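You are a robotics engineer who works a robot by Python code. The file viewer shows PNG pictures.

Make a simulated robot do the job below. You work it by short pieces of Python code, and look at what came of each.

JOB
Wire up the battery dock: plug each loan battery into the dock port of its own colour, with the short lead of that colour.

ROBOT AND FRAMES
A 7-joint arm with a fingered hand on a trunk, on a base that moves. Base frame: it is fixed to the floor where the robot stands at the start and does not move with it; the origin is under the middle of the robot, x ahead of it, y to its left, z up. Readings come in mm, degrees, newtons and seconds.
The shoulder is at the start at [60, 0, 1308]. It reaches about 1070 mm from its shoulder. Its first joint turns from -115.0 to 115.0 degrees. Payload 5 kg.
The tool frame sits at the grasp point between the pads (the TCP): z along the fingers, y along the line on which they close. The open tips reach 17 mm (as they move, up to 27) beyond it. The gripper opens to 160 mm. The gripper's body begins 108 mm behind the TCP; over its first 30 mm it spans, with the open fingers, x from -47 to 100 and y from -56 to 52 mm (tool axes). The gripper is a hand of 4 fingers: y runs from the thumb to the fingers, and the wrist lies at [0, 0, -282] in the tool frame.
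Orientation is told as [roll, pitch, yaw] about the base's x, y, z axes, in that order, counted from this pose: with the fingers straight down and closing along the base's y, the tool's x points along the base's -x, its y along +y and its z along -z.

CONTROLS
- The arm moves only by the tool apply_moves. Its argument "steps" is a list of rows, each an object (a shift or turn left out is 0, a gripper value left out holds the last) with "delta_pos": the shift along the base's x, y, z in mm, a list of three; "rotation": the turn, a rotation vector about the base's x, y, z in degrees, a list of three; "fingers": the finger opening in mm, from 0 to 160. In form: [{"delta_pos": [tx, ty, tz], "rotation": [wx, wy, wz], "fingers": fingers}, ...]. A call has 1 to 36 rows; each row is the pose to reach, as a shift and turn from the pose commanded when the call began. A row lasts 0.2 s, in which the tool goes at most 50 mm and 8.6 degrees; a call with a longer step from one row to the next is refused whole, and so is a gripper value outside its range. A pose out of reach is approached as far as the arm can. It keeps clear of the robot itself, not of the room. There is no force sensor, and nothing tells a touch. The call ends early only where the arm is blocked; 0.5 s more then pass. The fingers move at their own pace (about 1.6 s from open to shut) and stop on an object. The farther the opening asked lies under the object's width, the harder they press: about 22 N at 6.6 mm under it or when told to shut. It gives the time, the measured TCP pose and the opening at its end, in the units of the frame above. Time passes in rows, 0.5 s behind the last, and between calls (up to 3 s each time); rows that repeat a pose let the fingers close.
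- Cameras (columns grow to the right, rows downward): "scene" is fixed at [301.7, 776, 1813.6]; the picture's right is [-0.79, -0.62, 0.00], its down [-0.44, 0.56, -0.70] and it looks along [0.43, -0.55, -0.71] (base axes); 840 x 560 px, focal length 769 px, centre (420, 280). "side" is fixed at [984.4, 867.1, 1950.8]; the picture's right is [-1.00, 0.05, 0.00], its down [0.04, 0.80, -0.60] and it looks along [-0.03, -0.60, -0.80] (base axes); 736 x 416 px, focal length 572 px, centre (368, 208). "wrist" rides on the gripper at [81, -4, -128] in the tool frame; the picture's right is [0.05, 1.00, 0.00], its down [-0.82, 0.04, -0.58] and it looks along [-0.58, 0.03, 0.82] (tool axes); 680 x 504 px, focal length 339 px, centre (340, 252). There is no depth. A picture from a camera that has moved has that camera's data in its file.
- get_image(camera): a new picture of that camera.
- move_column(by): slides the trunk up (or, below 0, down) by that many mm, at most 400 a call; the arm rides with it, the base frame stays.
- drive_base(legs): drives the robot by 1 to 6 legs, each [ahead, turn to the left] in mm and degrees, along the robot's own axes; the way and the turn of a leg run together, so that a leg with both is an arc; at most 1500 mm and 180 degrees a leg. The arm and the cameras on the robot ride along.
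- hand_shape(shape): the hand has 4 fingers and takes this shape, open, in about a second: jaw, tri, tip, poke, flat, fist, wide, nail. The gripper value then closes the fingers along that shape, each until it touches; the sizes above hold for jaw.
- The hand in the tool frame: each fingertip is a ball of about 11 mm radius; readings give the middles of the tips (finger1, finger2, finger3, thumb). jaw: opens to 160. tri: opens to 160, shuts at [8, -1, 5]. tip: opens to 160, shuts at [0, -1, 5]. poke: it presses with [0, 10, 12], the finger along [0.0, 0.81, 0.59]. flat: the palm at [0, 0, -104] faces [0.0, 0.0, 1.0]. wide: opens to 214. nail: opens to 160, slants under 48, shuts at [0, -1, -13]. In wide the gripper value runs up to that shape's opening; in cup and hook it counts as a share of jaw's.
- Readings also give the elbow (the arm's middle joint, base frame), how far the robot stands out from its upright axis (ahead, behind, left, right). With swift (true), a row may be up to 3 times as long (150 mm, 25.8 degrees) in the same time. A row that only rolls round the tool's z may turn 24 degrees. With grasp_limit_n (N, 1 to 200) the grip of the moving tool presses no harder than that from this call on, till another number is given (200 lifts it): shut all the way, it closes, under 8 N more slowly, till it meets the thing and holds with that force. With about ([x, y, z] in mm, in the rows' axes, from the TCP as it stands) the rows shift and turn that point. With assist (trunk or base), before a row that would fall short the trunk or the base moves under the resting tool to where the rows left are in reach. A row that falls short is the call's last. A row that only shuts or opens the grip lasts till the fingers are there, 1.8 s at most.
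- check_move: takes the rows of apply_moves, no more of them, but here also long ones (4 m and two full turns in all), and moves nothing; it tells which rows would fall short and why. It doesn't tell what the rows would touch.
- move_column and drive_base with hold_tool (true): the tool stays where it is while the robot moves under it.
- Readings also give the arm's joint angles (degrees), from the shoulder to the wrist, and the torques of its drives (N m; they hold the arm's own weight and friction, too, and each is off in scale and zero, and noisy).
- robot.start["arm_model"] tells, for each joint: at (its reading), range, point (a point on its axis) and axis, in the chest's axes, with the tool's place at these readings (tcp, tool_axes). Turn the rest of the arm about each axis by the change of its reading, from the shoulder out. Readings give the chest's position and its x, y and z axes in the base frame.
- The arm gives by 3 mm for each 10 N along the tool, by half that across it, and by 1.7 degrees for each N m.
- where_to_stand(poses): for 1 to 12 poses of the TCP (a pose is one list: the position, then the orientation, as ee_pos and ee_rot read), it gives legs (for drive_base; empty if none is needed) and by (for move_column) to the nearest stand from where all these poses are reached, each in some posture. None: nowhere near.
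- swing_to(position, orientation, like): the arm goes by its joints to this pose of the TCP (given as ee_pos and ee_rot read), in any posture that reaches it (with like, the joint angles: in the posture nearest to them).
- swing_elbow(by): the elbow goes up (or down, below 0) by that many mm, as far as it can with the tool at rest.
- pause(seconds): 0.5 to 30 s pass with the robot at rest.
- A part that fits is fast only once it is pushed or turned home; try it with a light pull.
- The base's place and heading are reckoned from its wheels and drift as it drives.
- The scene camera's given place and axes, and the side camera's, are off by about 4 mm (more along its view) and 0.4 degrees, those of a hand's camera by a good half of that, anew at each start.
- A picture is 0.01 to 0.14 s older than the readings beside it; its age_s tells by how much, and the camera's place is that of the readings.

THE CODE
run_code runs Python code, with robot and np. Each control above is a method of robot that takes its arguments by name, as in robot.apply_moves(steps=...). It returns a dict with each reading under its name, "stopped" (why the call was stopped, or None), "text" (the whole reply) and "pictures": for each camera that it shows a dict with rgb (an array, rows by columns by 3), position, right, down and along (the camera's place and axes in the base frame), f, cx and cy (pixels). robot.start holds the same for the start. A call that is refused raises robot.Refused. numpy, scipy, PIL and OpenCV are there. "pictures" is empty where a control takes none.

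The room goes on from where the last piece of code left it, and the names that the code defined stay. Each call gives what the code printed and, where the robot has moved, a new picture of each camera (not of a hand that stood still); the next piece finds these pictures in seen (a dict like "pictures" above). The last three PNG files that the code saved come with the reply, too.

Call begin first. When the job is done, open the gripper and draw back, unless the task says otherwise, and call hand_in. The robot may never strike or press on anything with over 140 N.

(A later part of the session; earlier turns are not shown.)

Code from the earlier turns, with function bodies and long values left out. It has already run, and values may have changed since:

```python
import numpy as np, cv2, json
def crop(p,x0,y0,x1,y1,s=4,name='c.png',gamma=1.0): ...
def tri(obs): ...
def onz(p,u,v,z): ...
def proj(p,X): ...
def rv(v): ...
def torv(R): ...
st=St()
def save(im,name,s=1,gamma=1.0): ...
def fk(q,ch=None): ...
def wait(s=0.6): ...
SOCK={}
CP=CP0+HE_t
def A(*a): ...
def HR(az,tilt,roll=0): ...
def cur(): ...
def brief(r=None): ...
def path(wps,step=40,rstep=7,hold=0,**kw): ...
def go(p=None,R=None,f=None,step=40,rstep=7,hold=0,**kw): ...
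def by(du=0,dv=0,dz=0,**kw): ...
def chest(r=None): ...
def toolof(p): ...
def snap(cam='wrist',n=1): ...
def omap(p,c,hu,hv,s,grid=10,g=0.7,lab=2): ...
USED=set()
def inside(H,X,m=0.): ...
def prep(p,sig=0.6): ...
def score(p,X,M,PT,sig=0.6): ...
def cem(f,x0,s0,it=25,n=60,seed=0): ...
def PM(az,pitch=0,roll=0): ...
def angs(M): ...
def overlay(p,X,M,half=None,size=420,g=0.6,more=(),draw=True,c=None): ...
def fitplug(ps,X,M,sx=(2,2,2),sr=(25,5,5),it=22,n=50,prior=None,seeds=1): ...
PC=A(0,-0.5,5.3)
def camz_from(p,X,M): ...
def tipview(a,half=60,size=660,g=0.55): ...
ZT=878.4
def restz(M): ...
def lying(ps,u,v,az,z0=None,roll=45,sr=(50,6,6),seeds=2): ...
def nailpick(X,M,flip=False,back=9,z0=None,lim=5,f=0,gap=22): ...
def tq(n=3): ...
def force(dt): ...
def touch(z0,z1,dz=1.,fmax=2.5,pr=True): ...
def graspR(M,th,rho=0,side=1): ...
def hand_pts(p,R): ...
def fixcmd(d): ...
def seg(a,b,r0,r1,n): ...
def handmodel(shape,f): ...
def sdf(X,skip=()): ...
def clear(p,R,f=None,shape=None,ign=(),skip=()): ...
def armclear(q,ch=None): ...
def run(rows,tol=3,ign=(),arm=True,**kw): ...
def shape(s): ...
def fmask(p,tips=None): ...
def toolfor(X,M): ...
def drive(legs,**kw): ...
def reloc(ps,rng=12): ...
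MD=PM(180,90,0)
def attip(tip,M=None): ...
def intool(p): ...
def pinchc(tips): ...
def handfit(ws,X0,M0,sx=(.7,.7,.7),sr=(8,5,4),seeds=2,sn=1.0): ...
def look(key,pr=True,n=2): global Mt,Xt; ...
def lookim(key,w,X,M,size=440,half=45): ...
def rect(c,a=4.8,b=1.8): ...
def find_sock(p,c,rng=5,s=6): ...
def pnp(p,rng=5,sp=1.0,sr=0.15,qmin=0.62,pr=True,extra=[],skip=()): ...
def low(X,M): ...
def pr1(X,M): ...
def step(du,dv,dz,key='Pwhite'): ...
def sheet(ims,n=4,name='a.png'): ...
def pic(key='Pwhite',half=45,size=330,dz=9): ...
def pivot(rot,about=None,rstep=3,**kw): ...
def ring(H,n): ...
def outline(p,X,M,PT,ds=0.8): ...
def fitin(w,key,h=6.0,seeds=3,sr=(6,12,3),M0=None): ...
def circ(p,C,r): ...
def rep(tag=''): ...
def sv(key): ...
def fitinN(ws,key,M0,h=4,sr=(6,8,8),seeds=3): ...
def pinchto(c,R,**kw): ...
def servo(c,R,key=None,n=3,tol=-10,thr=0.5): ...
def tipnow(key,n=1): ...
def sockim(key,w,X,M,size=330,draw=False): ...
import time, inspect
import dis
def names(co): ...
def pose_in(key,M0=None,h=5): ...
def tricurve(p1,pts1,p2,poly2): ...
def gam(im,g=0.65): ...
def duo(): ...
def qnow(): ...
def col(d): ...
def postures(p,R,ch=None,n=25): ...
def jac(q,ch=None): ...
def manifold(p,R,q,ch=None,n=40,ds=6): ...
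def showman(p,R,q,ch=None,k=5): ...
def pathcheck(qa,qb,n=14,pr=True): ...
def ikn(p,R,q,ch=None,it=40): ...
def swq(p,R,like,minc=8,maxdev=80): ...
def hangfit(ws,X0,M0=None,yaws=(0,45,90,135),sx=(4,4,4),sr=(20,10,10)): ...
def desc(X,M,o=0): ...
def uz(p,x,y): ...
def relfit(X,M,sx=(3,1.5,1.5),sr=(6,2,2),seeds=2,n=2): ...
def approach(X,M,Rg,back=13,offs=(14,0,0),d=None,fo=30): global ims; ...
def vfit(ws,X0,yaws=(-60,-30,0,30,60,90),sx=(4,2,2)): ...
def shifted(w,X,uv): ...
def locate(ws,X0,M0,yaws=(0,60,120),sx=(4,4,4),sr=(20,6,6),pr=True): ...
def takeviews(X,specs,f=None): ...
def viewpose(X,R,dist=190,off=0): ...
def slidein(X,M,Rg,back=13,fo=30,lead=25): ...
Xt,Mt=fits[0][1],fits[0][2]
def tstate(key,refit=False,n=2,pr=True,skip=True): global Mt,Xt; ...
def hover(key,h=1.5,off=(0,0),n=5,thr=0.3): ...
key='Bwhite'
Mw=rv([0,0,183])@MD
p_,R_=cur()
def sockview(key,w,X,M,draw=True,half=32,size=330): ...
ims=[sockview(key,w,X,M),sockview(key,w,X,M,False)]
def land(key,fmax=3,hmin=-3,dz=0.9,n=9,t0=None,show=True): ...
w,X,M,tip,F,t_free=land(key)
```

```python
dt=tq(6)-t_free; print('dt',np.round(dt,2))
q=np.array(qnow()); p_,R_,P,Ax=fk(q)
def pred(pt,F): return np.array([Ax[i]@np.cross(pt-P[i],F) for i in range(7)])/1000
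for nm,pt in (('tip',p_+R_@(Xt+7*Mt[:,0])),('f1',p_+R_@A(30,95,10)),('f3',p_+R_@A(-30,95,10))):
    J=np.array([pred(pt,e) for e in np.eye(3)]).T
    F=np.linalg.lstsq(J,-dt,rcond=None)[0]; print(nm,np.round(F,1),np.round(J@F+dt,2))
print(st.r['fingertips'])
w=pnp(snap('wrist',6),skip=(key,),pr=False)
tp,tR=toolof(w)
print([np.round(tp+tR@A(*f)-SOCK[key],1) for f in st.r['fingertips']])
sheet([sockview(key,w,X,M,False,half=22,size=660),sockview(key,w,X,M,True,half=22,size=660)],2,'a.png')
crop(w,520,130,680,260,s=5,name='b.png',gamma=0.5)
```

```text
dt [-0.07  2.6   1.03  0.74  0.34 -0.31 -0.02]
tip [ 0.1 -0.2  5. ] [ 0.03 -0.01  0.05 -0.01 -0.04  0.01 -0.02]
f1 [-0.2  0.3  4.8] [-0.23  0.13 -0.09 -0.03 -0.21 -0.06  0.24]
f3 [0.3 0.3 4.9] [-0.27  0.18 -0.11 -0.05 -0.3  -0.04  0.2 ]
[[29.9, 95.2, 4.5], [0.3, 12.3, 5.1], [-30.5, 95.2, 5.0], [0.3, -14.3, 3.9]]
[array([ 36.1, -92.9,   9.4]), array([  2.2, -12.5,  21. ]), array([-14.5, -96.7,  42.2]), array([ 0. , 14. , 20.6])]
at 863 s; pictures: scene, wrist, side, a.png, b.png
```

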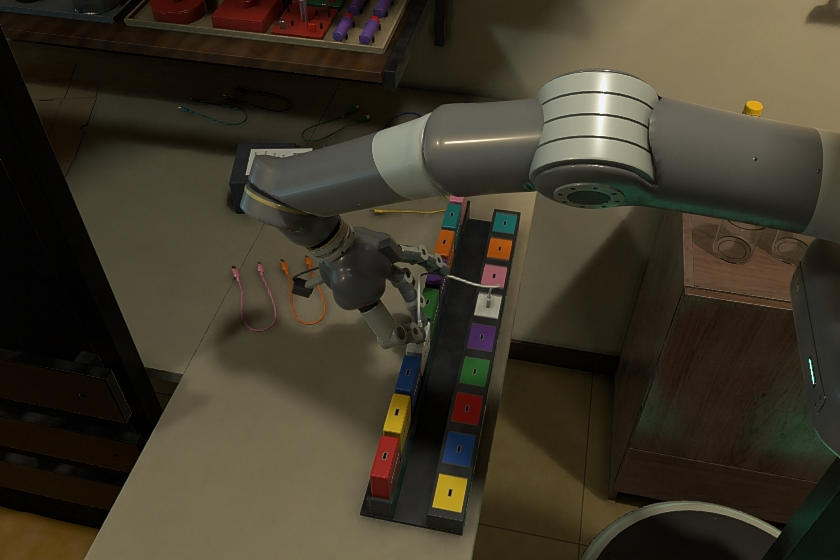

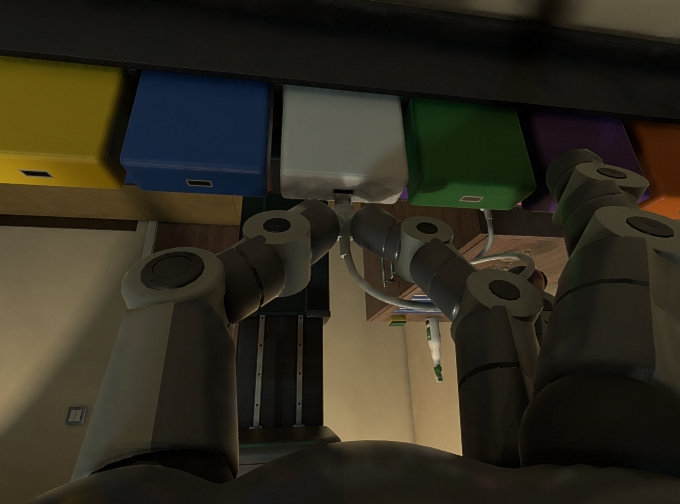

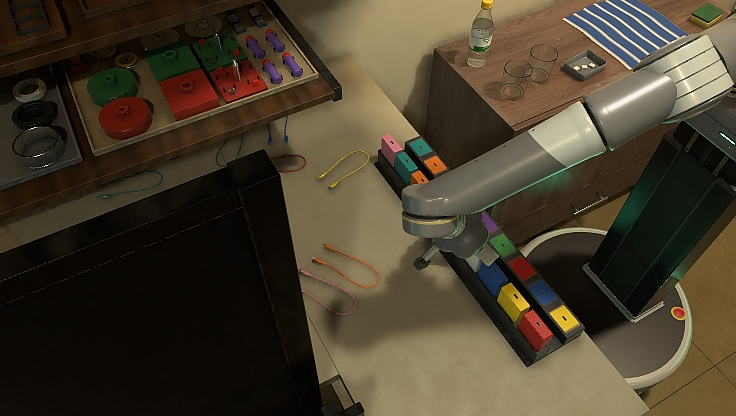

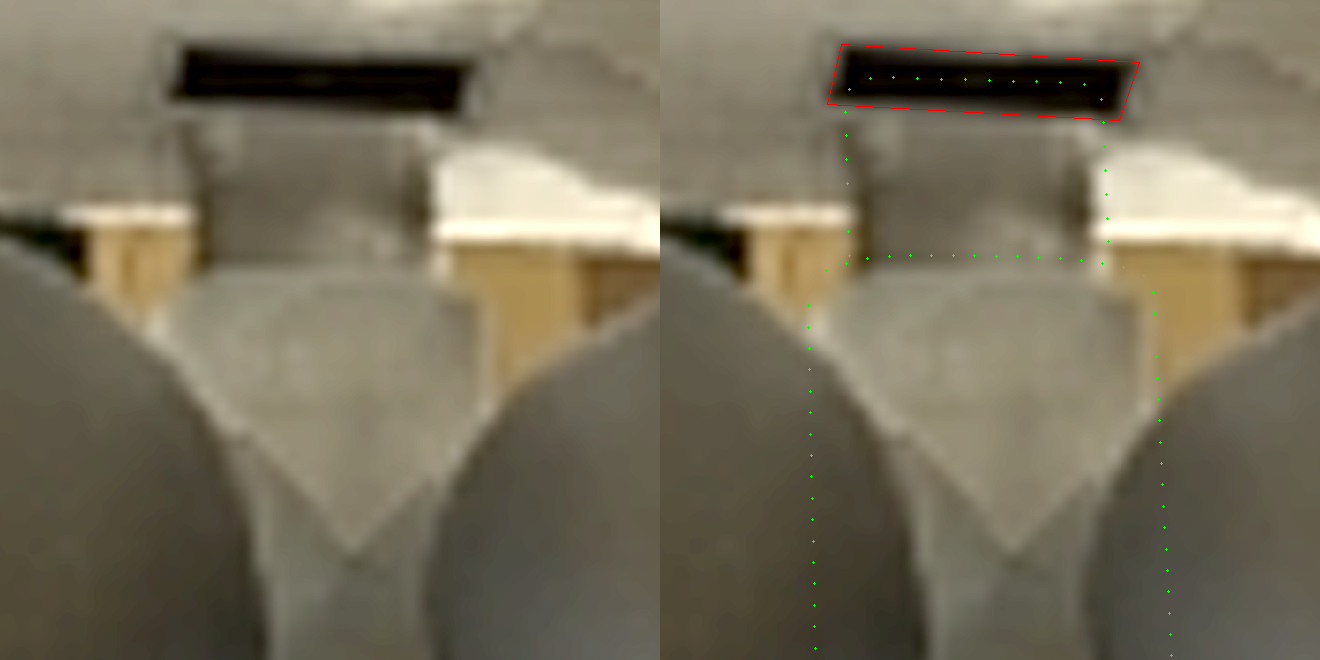

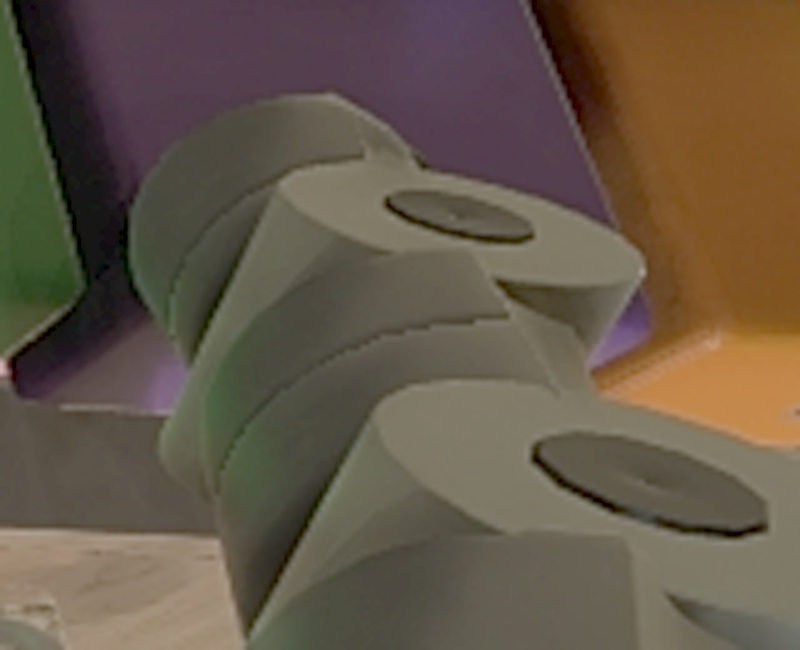

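```python
by(0,0,4,tol=-10,hold=1)
w,X,M,tip=tstate(key,refit=1)
def rayshift(dl):
    global Xt
    tp_=Xt+7.3*Mt[:,0]; dv=(tp_-CP)/np.linalg.norm(tp_-CP); Xt=Xt+dl*dv
rayshift(4.2)
w,X,M,tip=hover(key,h=1.5)
ims=[sockview(key,w,X,M)]
w,X,M,tip,F,t_free=land(key,fmax=2.5,dz=0.8)
sheet(ims,4,'a.png')
```

```text
refit 0.42 [ 1.23 -0.17 -0.61] [ 8.  -6.9  1.8]
  tip [0.   0.51 3.61]  lean [-0.2 -0.3] yaw 3.0 pinch h 22.8 n 3
  tip [-3.53 -0.11  1.42]  lean [-0.2 -0.3] yaw 3.0 pinch h 22.8 n 3
  tip [ 0.05 -1.55  1.79]  lean [-0.1 -0.3] yaw 3.0 pinch h 23.2 n 3
  tip [-0.19  1.31  2.17]  lean [-0.1 -0.3] yaw 3.0 pinch h 23.6 n 3
  tip [ 0.25 -0.16  0.59]  lean [-0.2 -0.3] yaw 3.0 pinch h 22.0 n 3
  tip [ 0.08 -0.03  1.41]  lean [-0.1 -0.3] yaw 2.9 pinch h 22.8 n 3
F [-0.1  0.1 -0.2]  tip [0.08 0.52 0.71]  lean [-0.2 -0.3] yaw 3.0 pinch h 22.1 n 3
F [-0.  -0.   1.2]  tip [ 0.19  0.58 -0.16]  lean [-0.2 -0.3] yaw 3.0 pinch h 21.2 n 3
F [-0.1 -0.1  1.1]  tip [ 0.19  0.59 -0.16]  lean [-0.2 -0.3] yaw 3.0 pinch h 21.2 n 3
F [ 0.1 -0.1  2. ]  tip [ 0.3   0.66 -0.79]  lean [-0.2 -0.2] yaw 3.0 pinch h 20.6 n 3
F [0.4 1.  2.8]  tip [-0.25 -0.02 -1.18]  lean [-0.2 -0.3] yaw 3.0 pinch h 20.2 n 3
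at 875 s; pictures: scene, wrist, side, a.png
```

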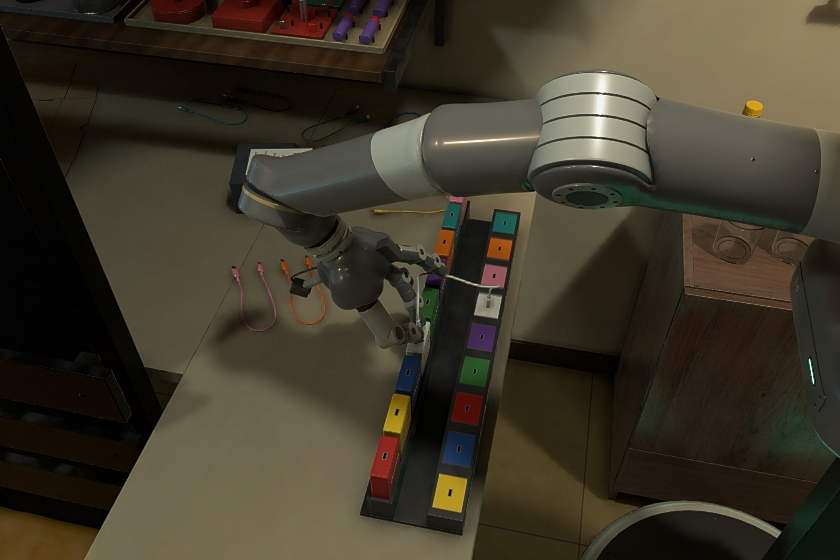

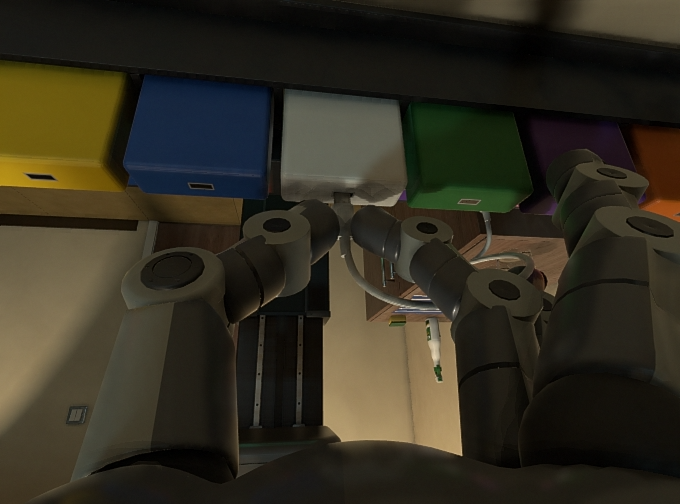

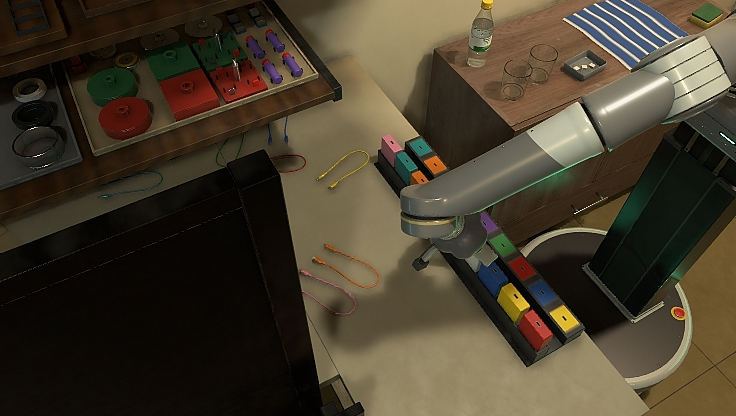

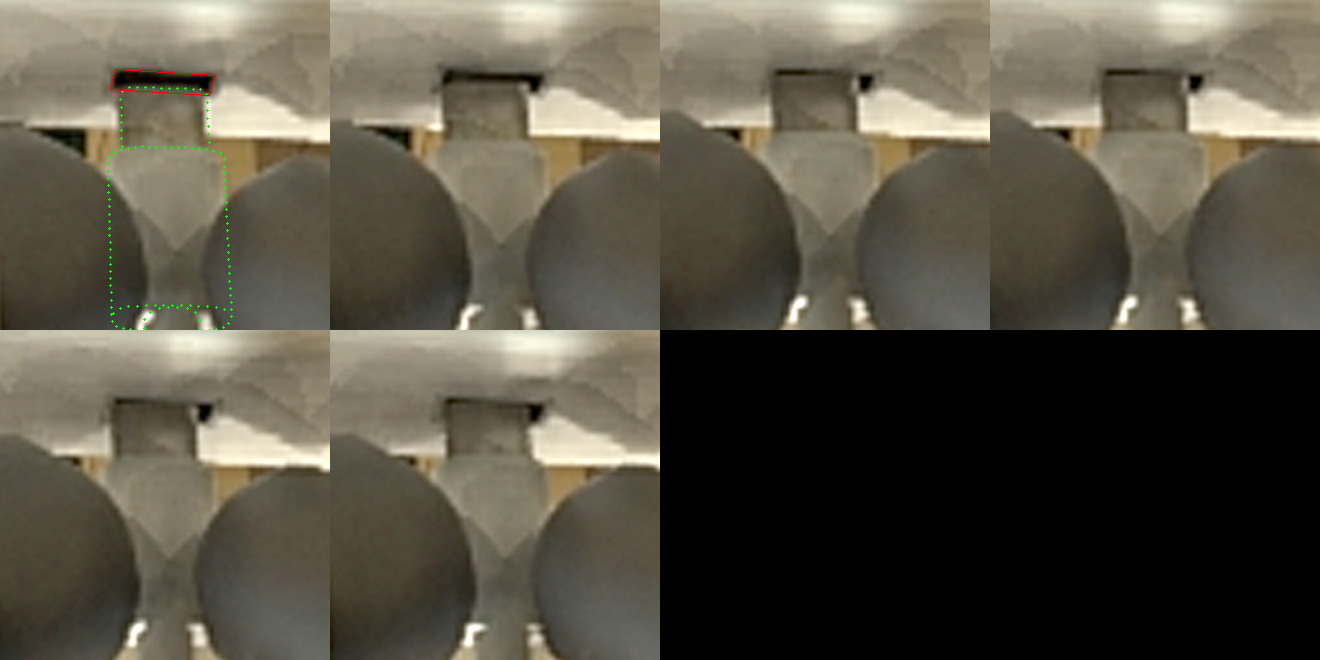

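```python
ims=[]
for d_ in [(-0.3,-0.8,0),(0,-0.6,0)]:
    by(*d_,tol=-10,hold=2); F=force(tq(3)-t_free); print('F',np.round(F,1),end='')
    w,X,M,tip=tstate(key); ims.append(sockview(key,w,X,M,False))
w,X,M,tip,F,_=land(key,fmax=4,dz=0.8,n=3,t0=t_free,hmin=-4)
sheet(ims,5,'a.png')
```

```text
F [0.6 1.3 2.7]  tip [-0.69 -0.64 -1.46]  lean [-0.3 -0.3] yaw 3.0 pinch h 20.0 n 3
F [0.2 1.6 3.3]  tip [-0.29 -0.94 -1.62]  lean [-0.2 -0.3] yaw 3.0 pinch h 19.8 n 3
F [0.4 0.8 5.1]  tip [ 0.11 -0.78 -2.15]  lean [-0.1 -0.3] yaw 3.0 pinch h 19.3 n 2
at 880 s; pictures: scene, wrist, side, a.png
```

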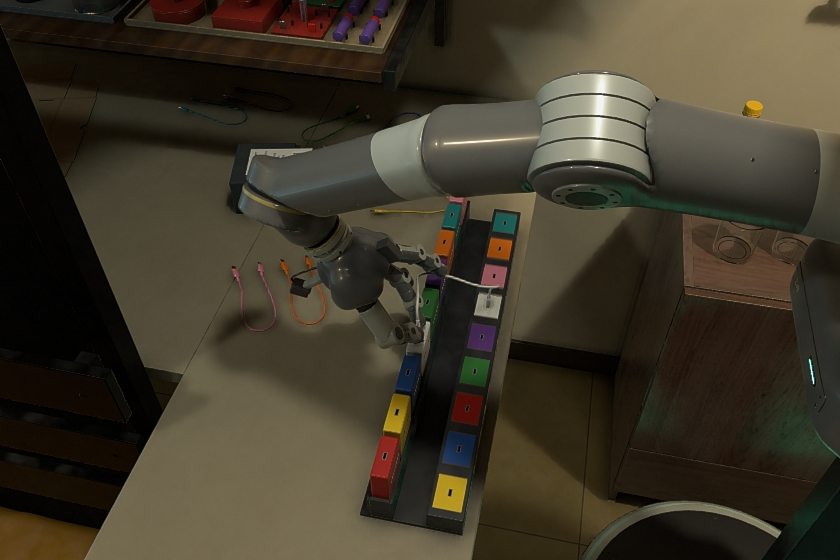

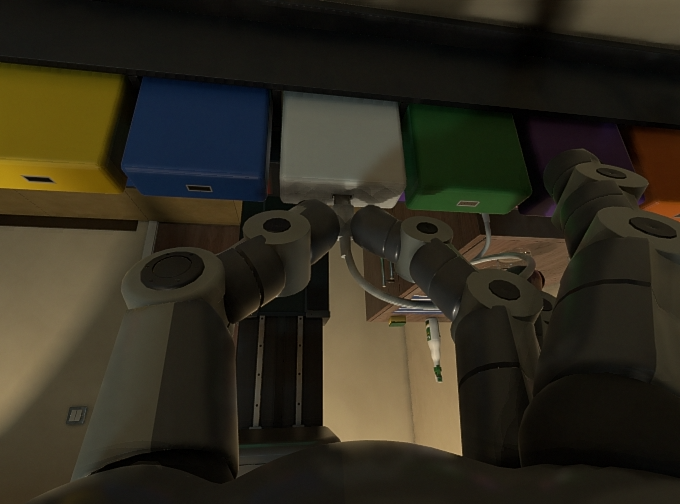

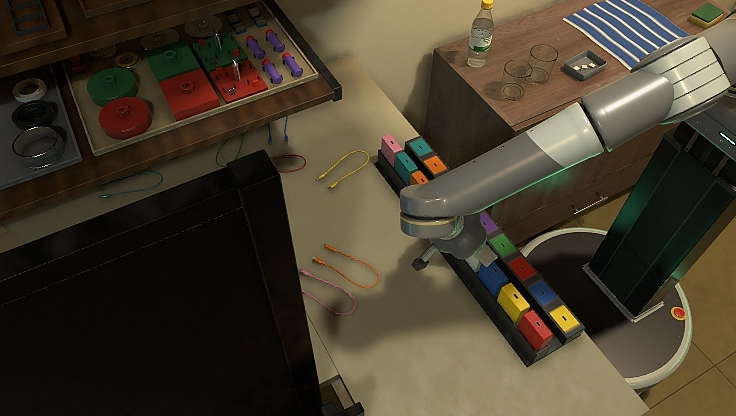

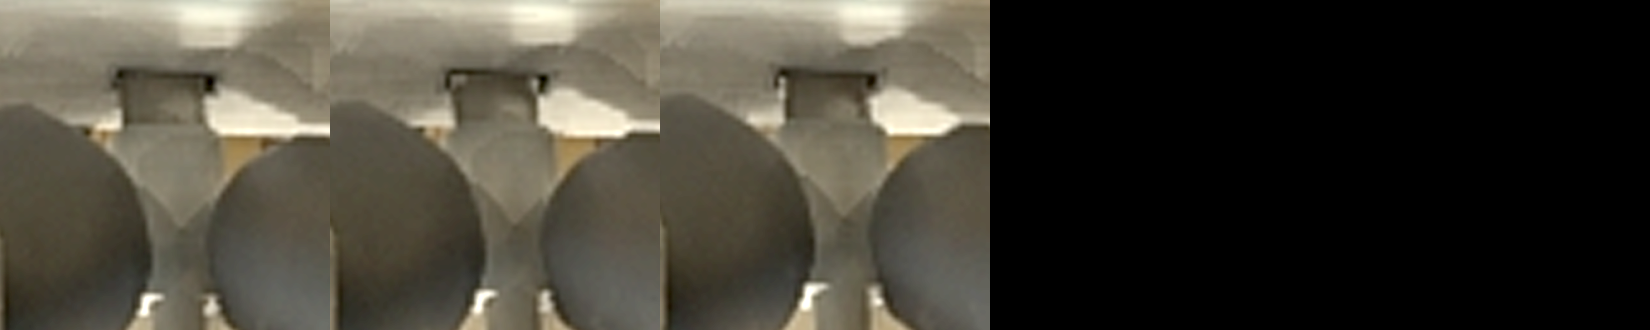

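```python
ims=[]
for i in range(6):
    by(0,0.1,-1.0,tol=-10,hold=3); F=force(tq(3)-t_free); print('F',np.round(F,1),end='')
    w,X,M,tip=tstate(key); ims.append(sockview(key,w,X,M,False))
    if F[2]>13: break
wait(2); F=force(tq(3)-t_free); print('F',np.round(F,1),end='')
w,X,M,tip=tstate(key); ims.append(sockview(key,w,X,M,False)); print(st.r['fingertips'],st.r['finger_gap'])
sheet(ims,4,'a.png')
```

```text
F [0.7 0.7 5.4]  tip [-0.37 -0.82 -2.38]  lean [-0.1 -0.2] yaw 3.0 pinch h 19.0 n 2
F [0.6 0.5 7.2]  tip [-0.15 -0.71 -3.11]  lean [-0.2 -0.3] yaw 2.9 pinch h 18.3 n 2
F [0.8 0.5 7.4]  tip [-0.16 -0.7  -3.16]  lean [-0.2 -0.3] yaw 2.9 pinch h 18.2 n 2
F [0.5 0.5 9.3]  tip [ 0.46 -0.75 -4.13]  lean [-0.2 -0.2] yaw 2.9 pinch h 17.3 n 3
F [ 1.   0.8 11.1]  tip [ 0.24 -0.75 -4.36]  lean [-0.2 -0.3] yaw 2.9 pinch h 17.1 n 3
F [ 1.1  0.9 13.3]  tip [ 0.2  -0.66 -4.53]  lean [-0.2 -0.3] yaw 2.9 pinch h 16.9 n 3
F [ 1.   0.9 13.5]  tip [ 0.19 -0.62 -4.57]  lean [-0.2 -0.3] yaw 2.9 pinch h 16.8 n 3
[[30.3, 93.6, 5.0], [0.3, 12.3, 5.1], [-30.4, 93.2, 5.2], [0.3, -14.3, 3.9]] 9.0
at 895 s; pictures: scene, wrist, side, a.png
```

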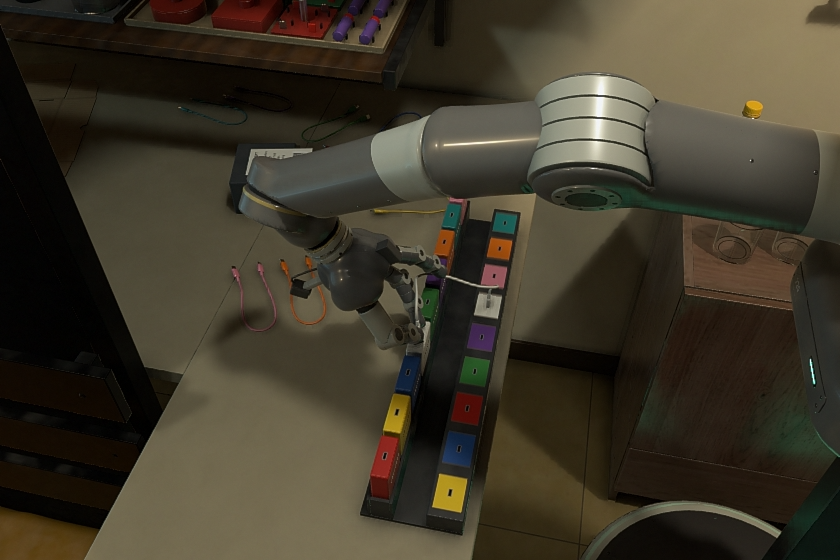

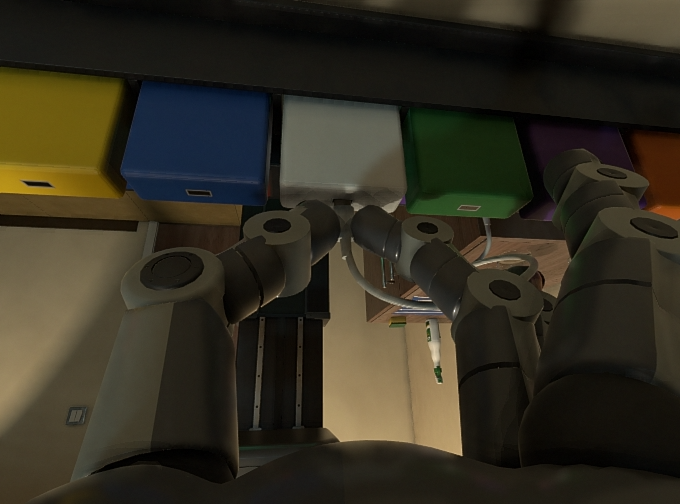

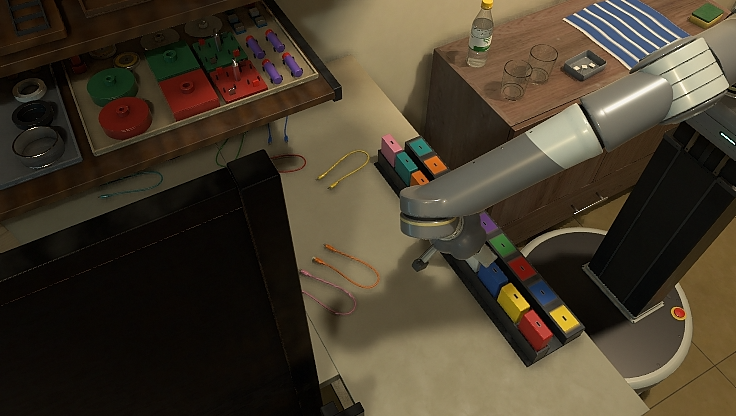

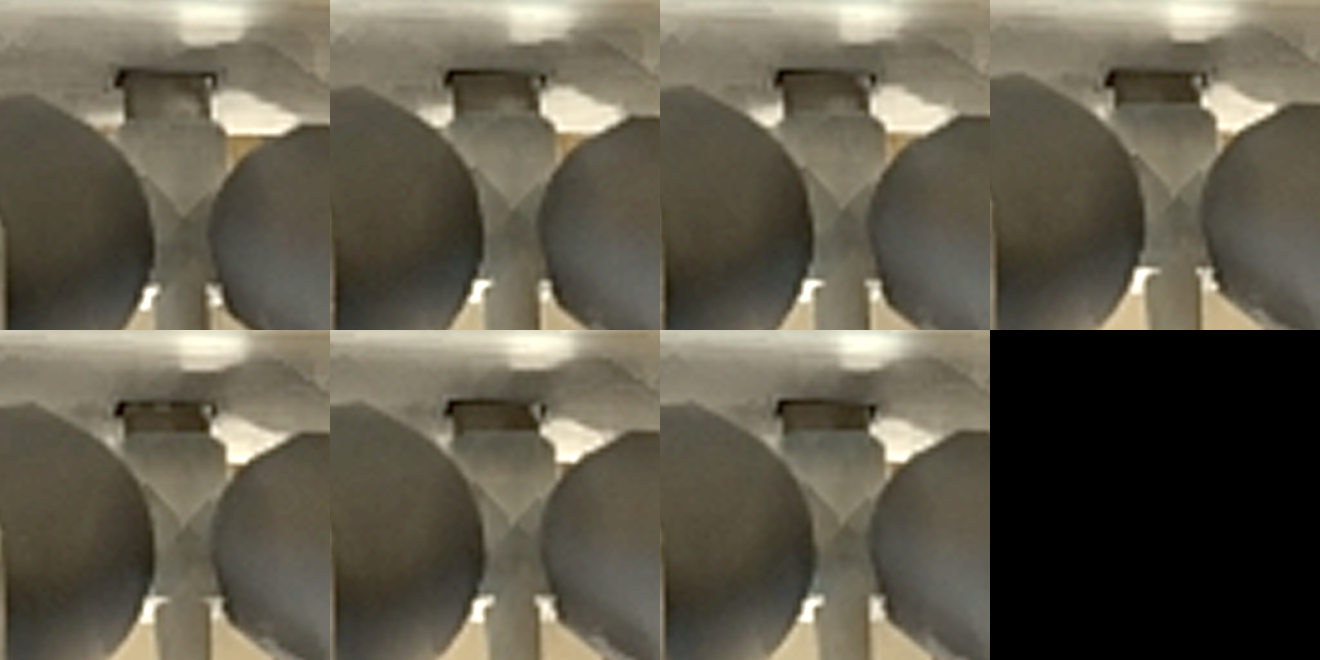

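```python
def unload(t0,k=2.4):
    for i in range(4):
        F=force(tq(3)-t0)
        if F[2]<1.5: break
        by(0,0,min(6,(F[2]-0.5)/k),tol=-10,hold=1)
    print('unloaded F',np.round(F,1))
def standfit(key,ws,Mw,h=3):
    res=[]
    for w in ws: fmask(w)
    res=fitinN(ws,key,Mw,h=h,seeds=2); res.sort(key=lambda r:-r[0]); s,X,M=res[0]
    print('stand %.2f'%s,desc(X,M,SOCK[key])); return X,M
unload(t_free)
go(f=26,hold=3,tol=-10)
ims=[]
w1=pnp(snap('wrist',2),skip=(key,),pr=False)
sk=SOCK[key]
pinchto(sk+A(6,0,30),HR(-180,25),tol=-10,f=34)
pinchto(sk+A(0,0,32),HR(-180,8),tol=-10,hold=2)
w2=pnp(snap('wrist',2),skip=(key,),pr=False)
X,M=standfit(key,[w1,w2],rv([0,0,180])@MD)
sheet([overlay(w,X,M,size=400) for w in (w1,w2)]+[overlay(w2,X,M,size=400,draw=False)],3,'a.png')
```

```text
unloaded F [-0.1 -0.  -1.6]
stand 0.53 X [-0.2 -0.3  4.4] lean [-1.7 -3. ] yaw 0.4
at 904 s; pictures: scene, wrist, side, a.png
```

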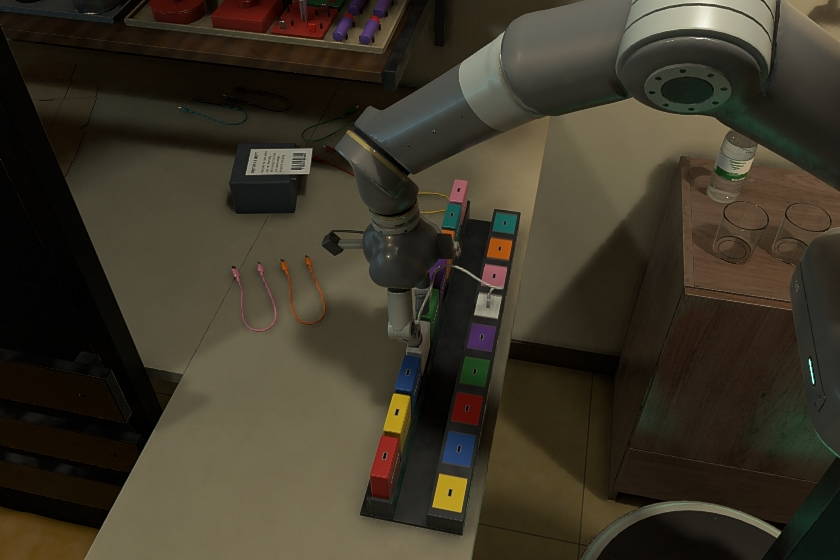

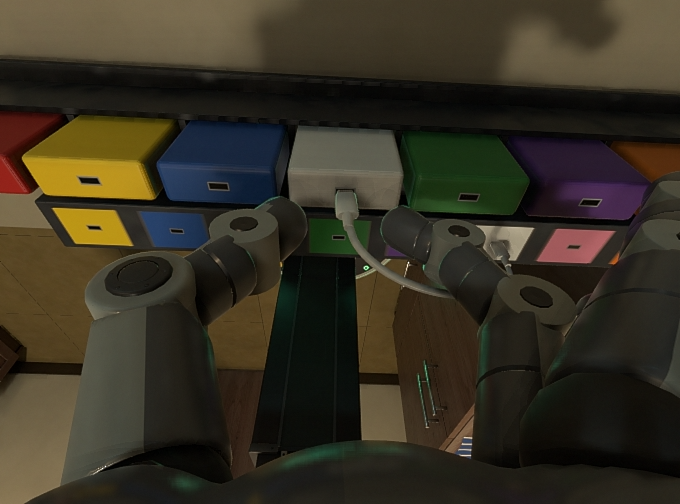

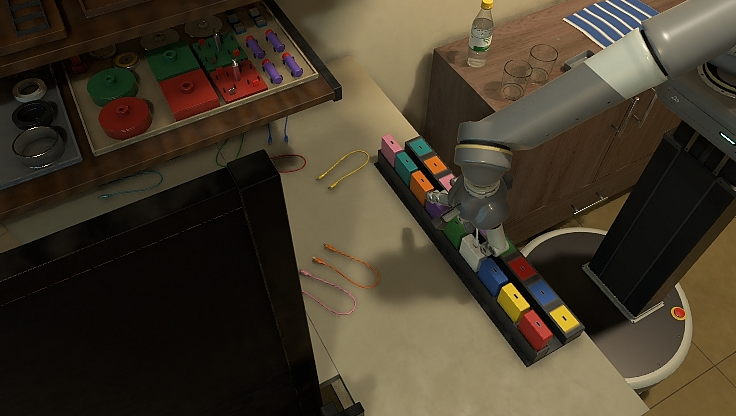

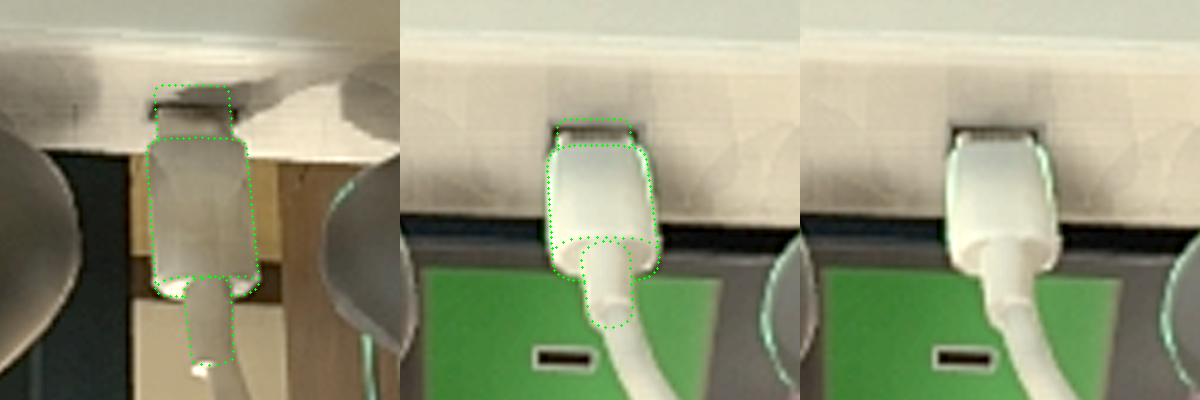

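```python
def pinchpos(key):
    w=pnp(snap('wrist',2),skip=(key,),pr=False); tp,tR=toolof(w); return w,tp+tR@PC-SOCK[key]
def pservo(key,c,n=5,thr=0.45):
    for i in range(n):
        w,pc=pinchpos(key); e=np.array(c)-pc
        if np.hypot(*e[:2])<thr and abs(e[2])<0.9: break
        p_,R_=cur(); path([(p_+e+A(0,0,2.5),R_),(p_+e,R_)],hold=1,tol=-10)
    print('pinch',np.round(pc,2)); return w,pc
def seat(key,X,M,Rh,fmax=17.5,show=True):
    sk=SOCK[key]; top=X-M[:,0]*16-sk
    c=A(top[0]*0.7,top[1]*0.4,top[2]+5)
    pinchto(sk+c+A(0,0,1),Rh,tol=-10,hold=1,f=26)
    pservo(key,c)
    t0=tq(3)
    go(f=0,hold=4,tol=-10,grasp_limit_n=6); go(f=0,hold=3,tol=-10,grasp_limit_n=200)
    w,pc=pinchpos(key); print('shut',np.round(pc,1),st.r['finger_gap'])
    if show: ims.append(sockview(key,w,X,M,False,half=45))
    for i in range(9):
        lat=np.clip(-pc[:2]*0.4,-0.4,0.4)
        by(lat[0],lat[1],-2.0 if i<3 else -1.5,tol=-10,hold=3); F=force(tq(3)-t0)
        w,pc=pinchpos(key); print(' F',np.round(F,1),'pinch',np.round(pc,1),st.r['finger_gap'])
        if show and i%2: ims.append(sockview(key,w,X,M,False,half=45))
        if F[2]>fmax or np.hypot(*pc[:2])>3.5 or pc[2]<17.5: break
    wait(1); unload(t0)
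    go(f=28,hold=3,tol=-10)
def verify(key,az,tl=(8,32),h=0.5):
    sk=SOCK[key]; Mw=rv([0,0,az])@MD; dh=A(np.cos(np.radians(az)),np.sin(np.radians(az)),0)
    by(0,0,6,tol=-10,f=36,hold=1); w1=pnp(snap('wrist',2),skip=(key,),pr=False)
    pinchto(sk-22*dh+A(0,0,36),HR(az,tl[1]),tol=-10,hold=2); w2=pnp(snap('wrist',2),skip=(key,),pr=False)
    X,M=standfit(key,[w1,w2],Mw,h=h)
    ims.extend([overlay(w1,X,M,size=330),overlay(w2,X,M,size=330),overlay(w2,X,M,size=330,draw=False)])
    return X,M
ims=[]
seat(key,X,M,HR(-180,8))
X,M=verify(key,-180)
sheet(ims,4,'a.png')
```

```text
pinch [-1.02 -0.24 24.94]
shut [-0.5 -0.6 28.1] 6.0
 F [-0.3 -0.   8.4] pinch [ 0.9 -0.5 27.7] 6.1
 F [ 0.  -0.2 10.9] pinch [-0.   0.3 27. ] 6.4
 F [-0.1 -0.2  9. ] pinch [ 0.1  0.1 24. ] 6.4
 F [ 0.1 -0.2 10.3] pinch [-0.2 -0.2 23.7] 6.7
 F [ 0.1 -0.9 12.5] pinch [ 0.1 -0.3 23.2] 7.0
 F [-0.1 -0.8 15.2] pinch [-0.  -0.4 22.7] 7.8
 F [-0.2 -0.1 17.8] pinch [ 0.7 -0.5 22.1] 8.2
unloaded F [ 0.3 -0.8  1. ]
stand 0.45 X [ 0.2  0.4 -0.3] lean [-5.8  0. ] yaw -0.8
at 947 s; pictures: scene, wrist, side, a.png
```

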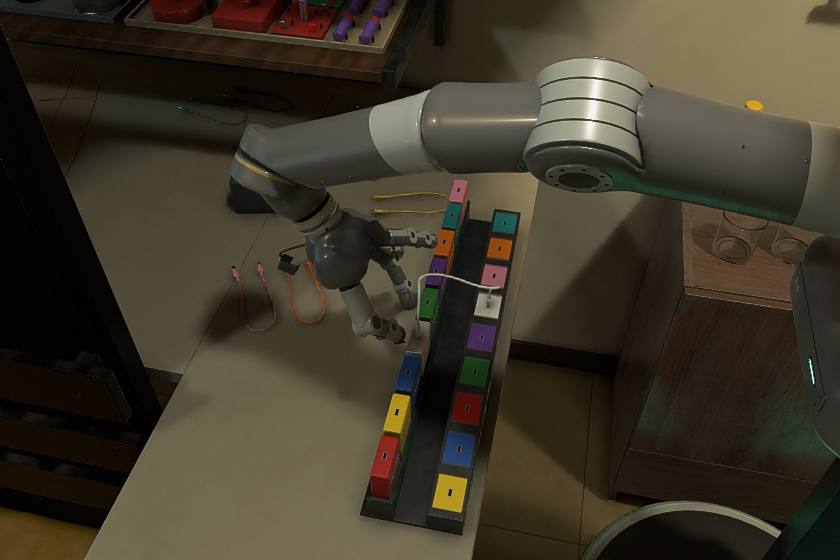

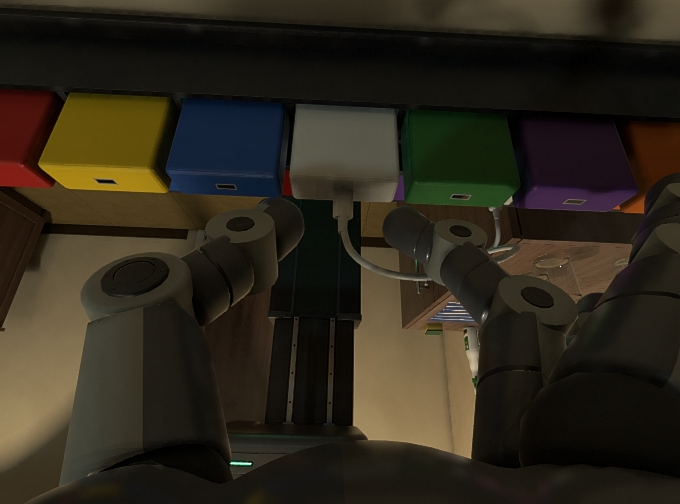

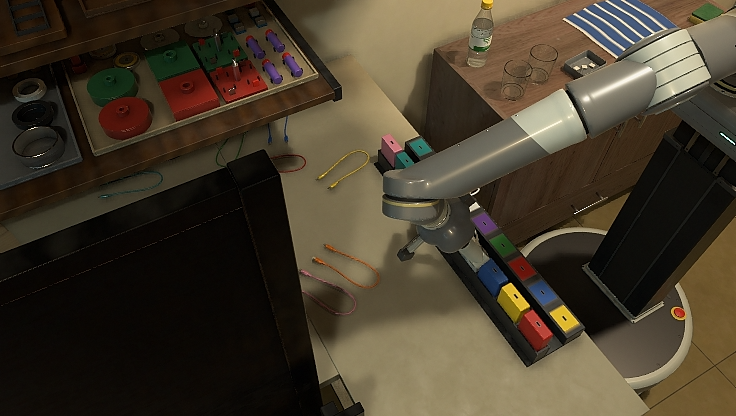

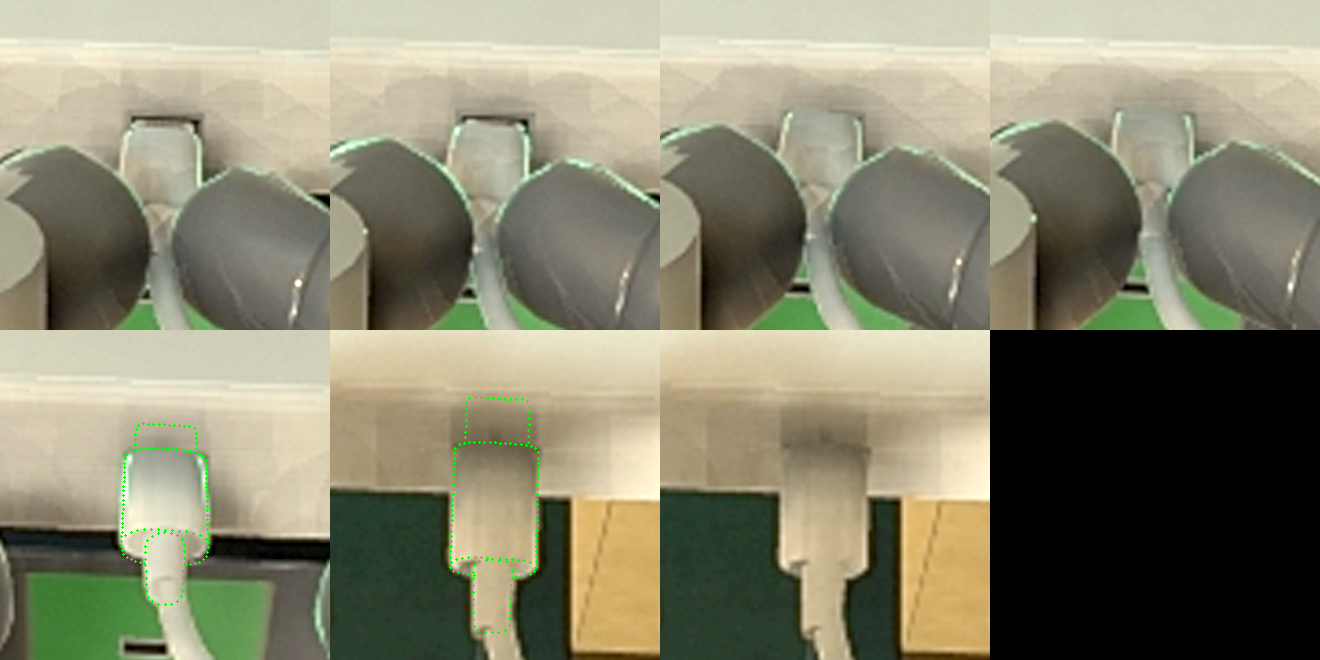

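```python
USED.add('Bwhite'); print(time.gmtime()[3:5])
by(35,0,25); pinchto(A(840,-115,1150),HR(-150,0)); pinchto(A(720,-120,1160),HR(-75,0)); pinchto(A(600,-140,1100),HR(0,0),f=60)
pinchto(A(570,-140,1000),HR(0,0),hold=2); wf1=snap('wrist',2); brief()
pinchto(A(600,-330,980),HR(-10,5),hold=2); wf2=snap('wrist',2); brief()
sheet([gam(w['rgb'][:300],0.5) for w in (wf1,wf2)],1,'a.png')
```

```text
(3, 20)
t 955.9 at [ 570.8 -140.1 1003.9] err [ 0.8 -0.6 -1.4] rerr [0.1 0.  0.1] gap 59.8 q [  10   27   -1  138   -3   17 -106] elb [ 437. -113. 1656.] 
t 957.7 at [ 600.5 -330.6  984.7] err [ 0.9 -1.2 -0.6] rerr [0.1 0.1 0.3] gap 59.8 q [  39   36    4  124   -5   18 -120] elb [ 426. -238. 1619.]
at 958 s; pictures: scene, wrist, side, a.png
```

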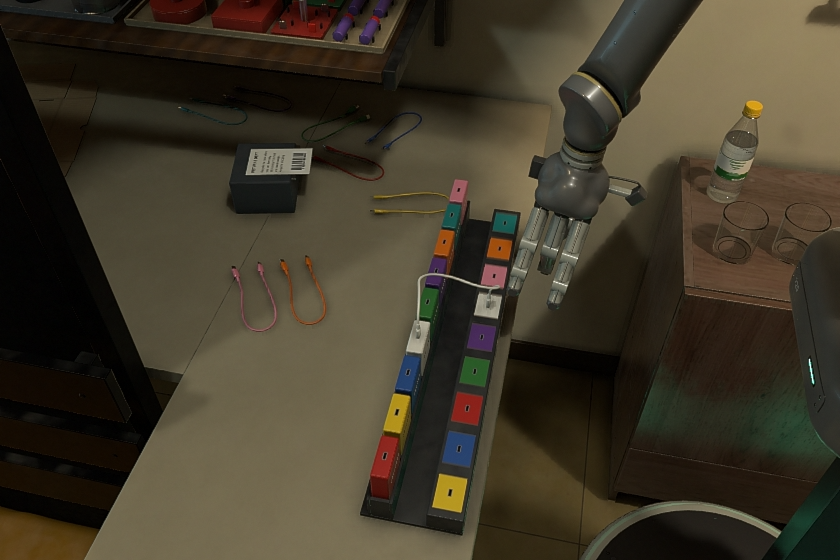

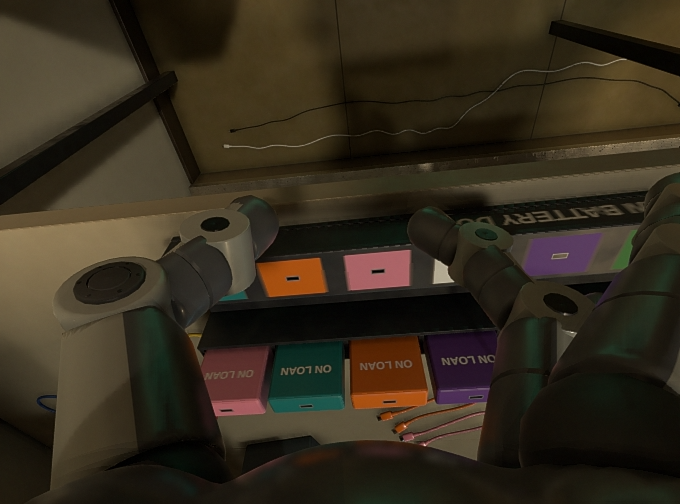

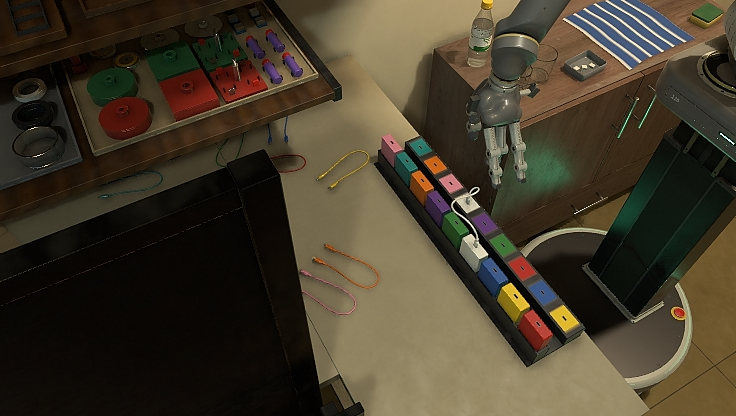

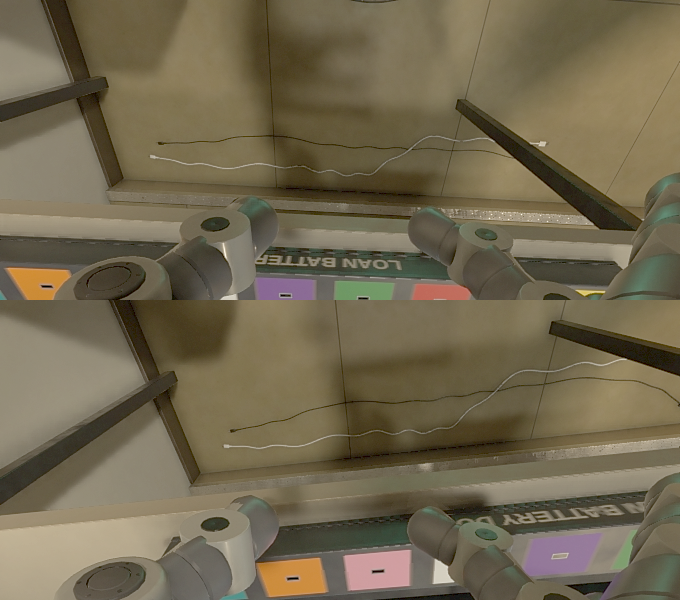

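```python
for uv in [(152,157),(160,143),(275,136),(350,146),(430,137),(350,176),(459,103),(105,82),(300,187),(360,1)]: print(uv,np.round(onz(wf1,*uv,0)))
print(tri([(wf1,459,103),(wf2,553,26)]),tri([(wf1,105,82),(wf2,174,77)]))
print(st.r['robot x, y, heading'],st.r['stands out'],chest())
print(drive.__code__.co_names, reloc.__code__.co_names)
sc=snap('scene',3)
im=omap(sc,A(1080,-660,ZT+2),430,260,1.6)
print(type(im), getattr(im,'shape',None))
save(im,'a.png')
```

```text
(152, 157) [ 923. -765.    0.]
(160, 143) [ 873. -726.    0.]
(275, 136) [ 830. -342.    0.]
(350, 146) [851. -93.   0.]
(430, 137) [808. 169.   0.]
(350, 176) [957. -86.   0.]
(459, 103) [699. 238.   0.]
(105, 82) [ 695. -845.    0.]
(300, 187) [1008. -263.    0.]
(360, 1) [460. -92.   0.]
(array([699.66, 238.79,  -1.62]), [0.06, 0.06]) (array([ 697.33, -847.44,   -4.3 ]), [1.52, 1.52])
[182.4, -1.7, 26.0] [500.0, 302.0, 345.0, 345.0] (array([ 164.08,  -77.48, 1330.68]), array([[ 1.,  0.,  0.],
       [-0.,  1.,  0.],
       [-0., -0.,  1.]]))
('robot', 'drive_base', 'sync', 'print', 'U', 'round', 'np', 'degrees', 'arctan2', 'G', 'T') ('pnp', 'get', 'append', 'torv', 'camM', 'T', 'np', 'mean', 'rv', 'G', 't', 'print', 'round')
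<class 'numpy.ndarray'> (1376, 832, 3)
at 958 s; pictures: a.png
```

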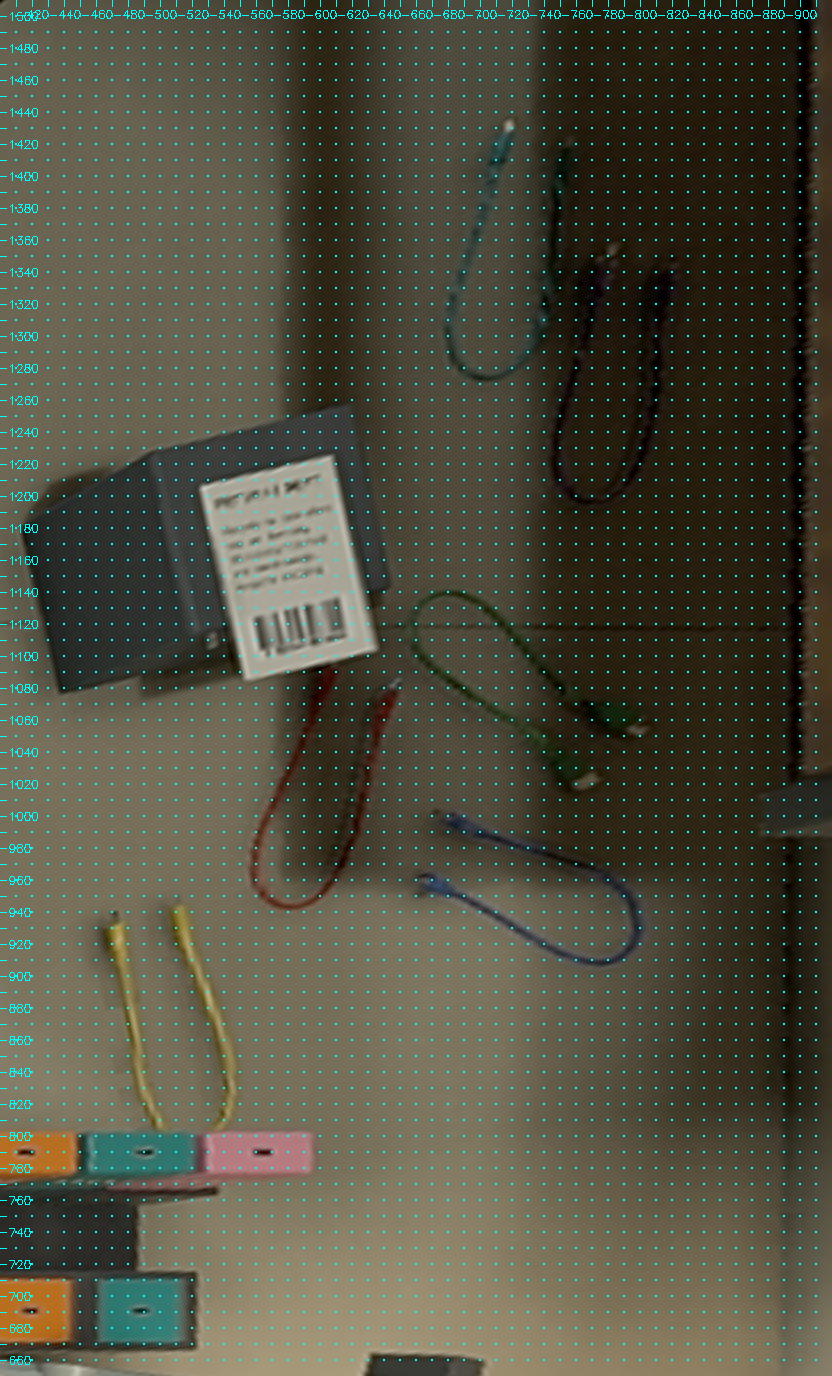

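```python
hm=handmodel(0,'tip') if handmodel.__code__.co_argcount>=2 else handmodel(0)
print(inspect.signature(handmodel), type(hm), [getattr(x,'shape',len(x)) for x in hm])
P_,rad_,nm_=hm
nm_=np.array(nm_)
for n in dict.fromkeys(nm_):
    k=nm_==n; print(n,k.sum(),np.round(P_[k].min(0)),np.round(P_[k].max(0)),np.round(np.unique(np.round(rad_[k]))))
for tl in (50,60,65):
    for ro in (150,160,200,210):
        R_=HR(0,tl,ro); d_=-(P_@R_.T)[:,2]+rad_
        print(tl,ro,{n:int(d_[nm_==n].max()) for n in dict.fromkeys(nm_)})
```

```text
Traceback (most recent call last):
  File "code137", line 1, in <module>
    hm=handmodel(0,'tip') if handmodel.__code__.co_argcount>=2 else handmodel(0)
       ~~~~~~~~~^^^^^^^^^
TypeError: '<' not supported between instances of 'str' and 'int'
at 958 s; pictures: none, as the robot has not moved
```

```python
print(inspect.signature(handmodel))
hm=handmodel('tip',0)
print(type(hm), [getattr(x,'shape',len(x)) for x in hm])
P_,rad_,nm_=hm
nm_=np.array(nm_)
for n in dict.fromkeys(nm_):
    k=nm_==n; print(n,k.sum(),np.round(P_[k].min(0)),np.round(P_[k].max(0)),np.round(np.unique(np.round(rad_[k]))))
for tl in (50,60,65):
    for ro in (150,160,200,210):
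        R_=HR(0,tl,ro); d_=-(P_@R_.T)[:,2]+rad_
        print(tl,ro,{str(n):int(d_[nm_==n].max()) for n in dict.fromkeys(nm_) if d_[nm_==n].max()>-5})
```

```text
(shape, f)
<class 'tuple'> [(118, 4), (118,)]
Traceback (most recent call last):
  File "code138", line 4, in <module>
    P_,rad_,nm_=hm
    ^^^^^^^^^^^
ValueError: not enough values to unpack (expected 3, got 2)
at 958 s; pictures: none, as the robot has not moved
```

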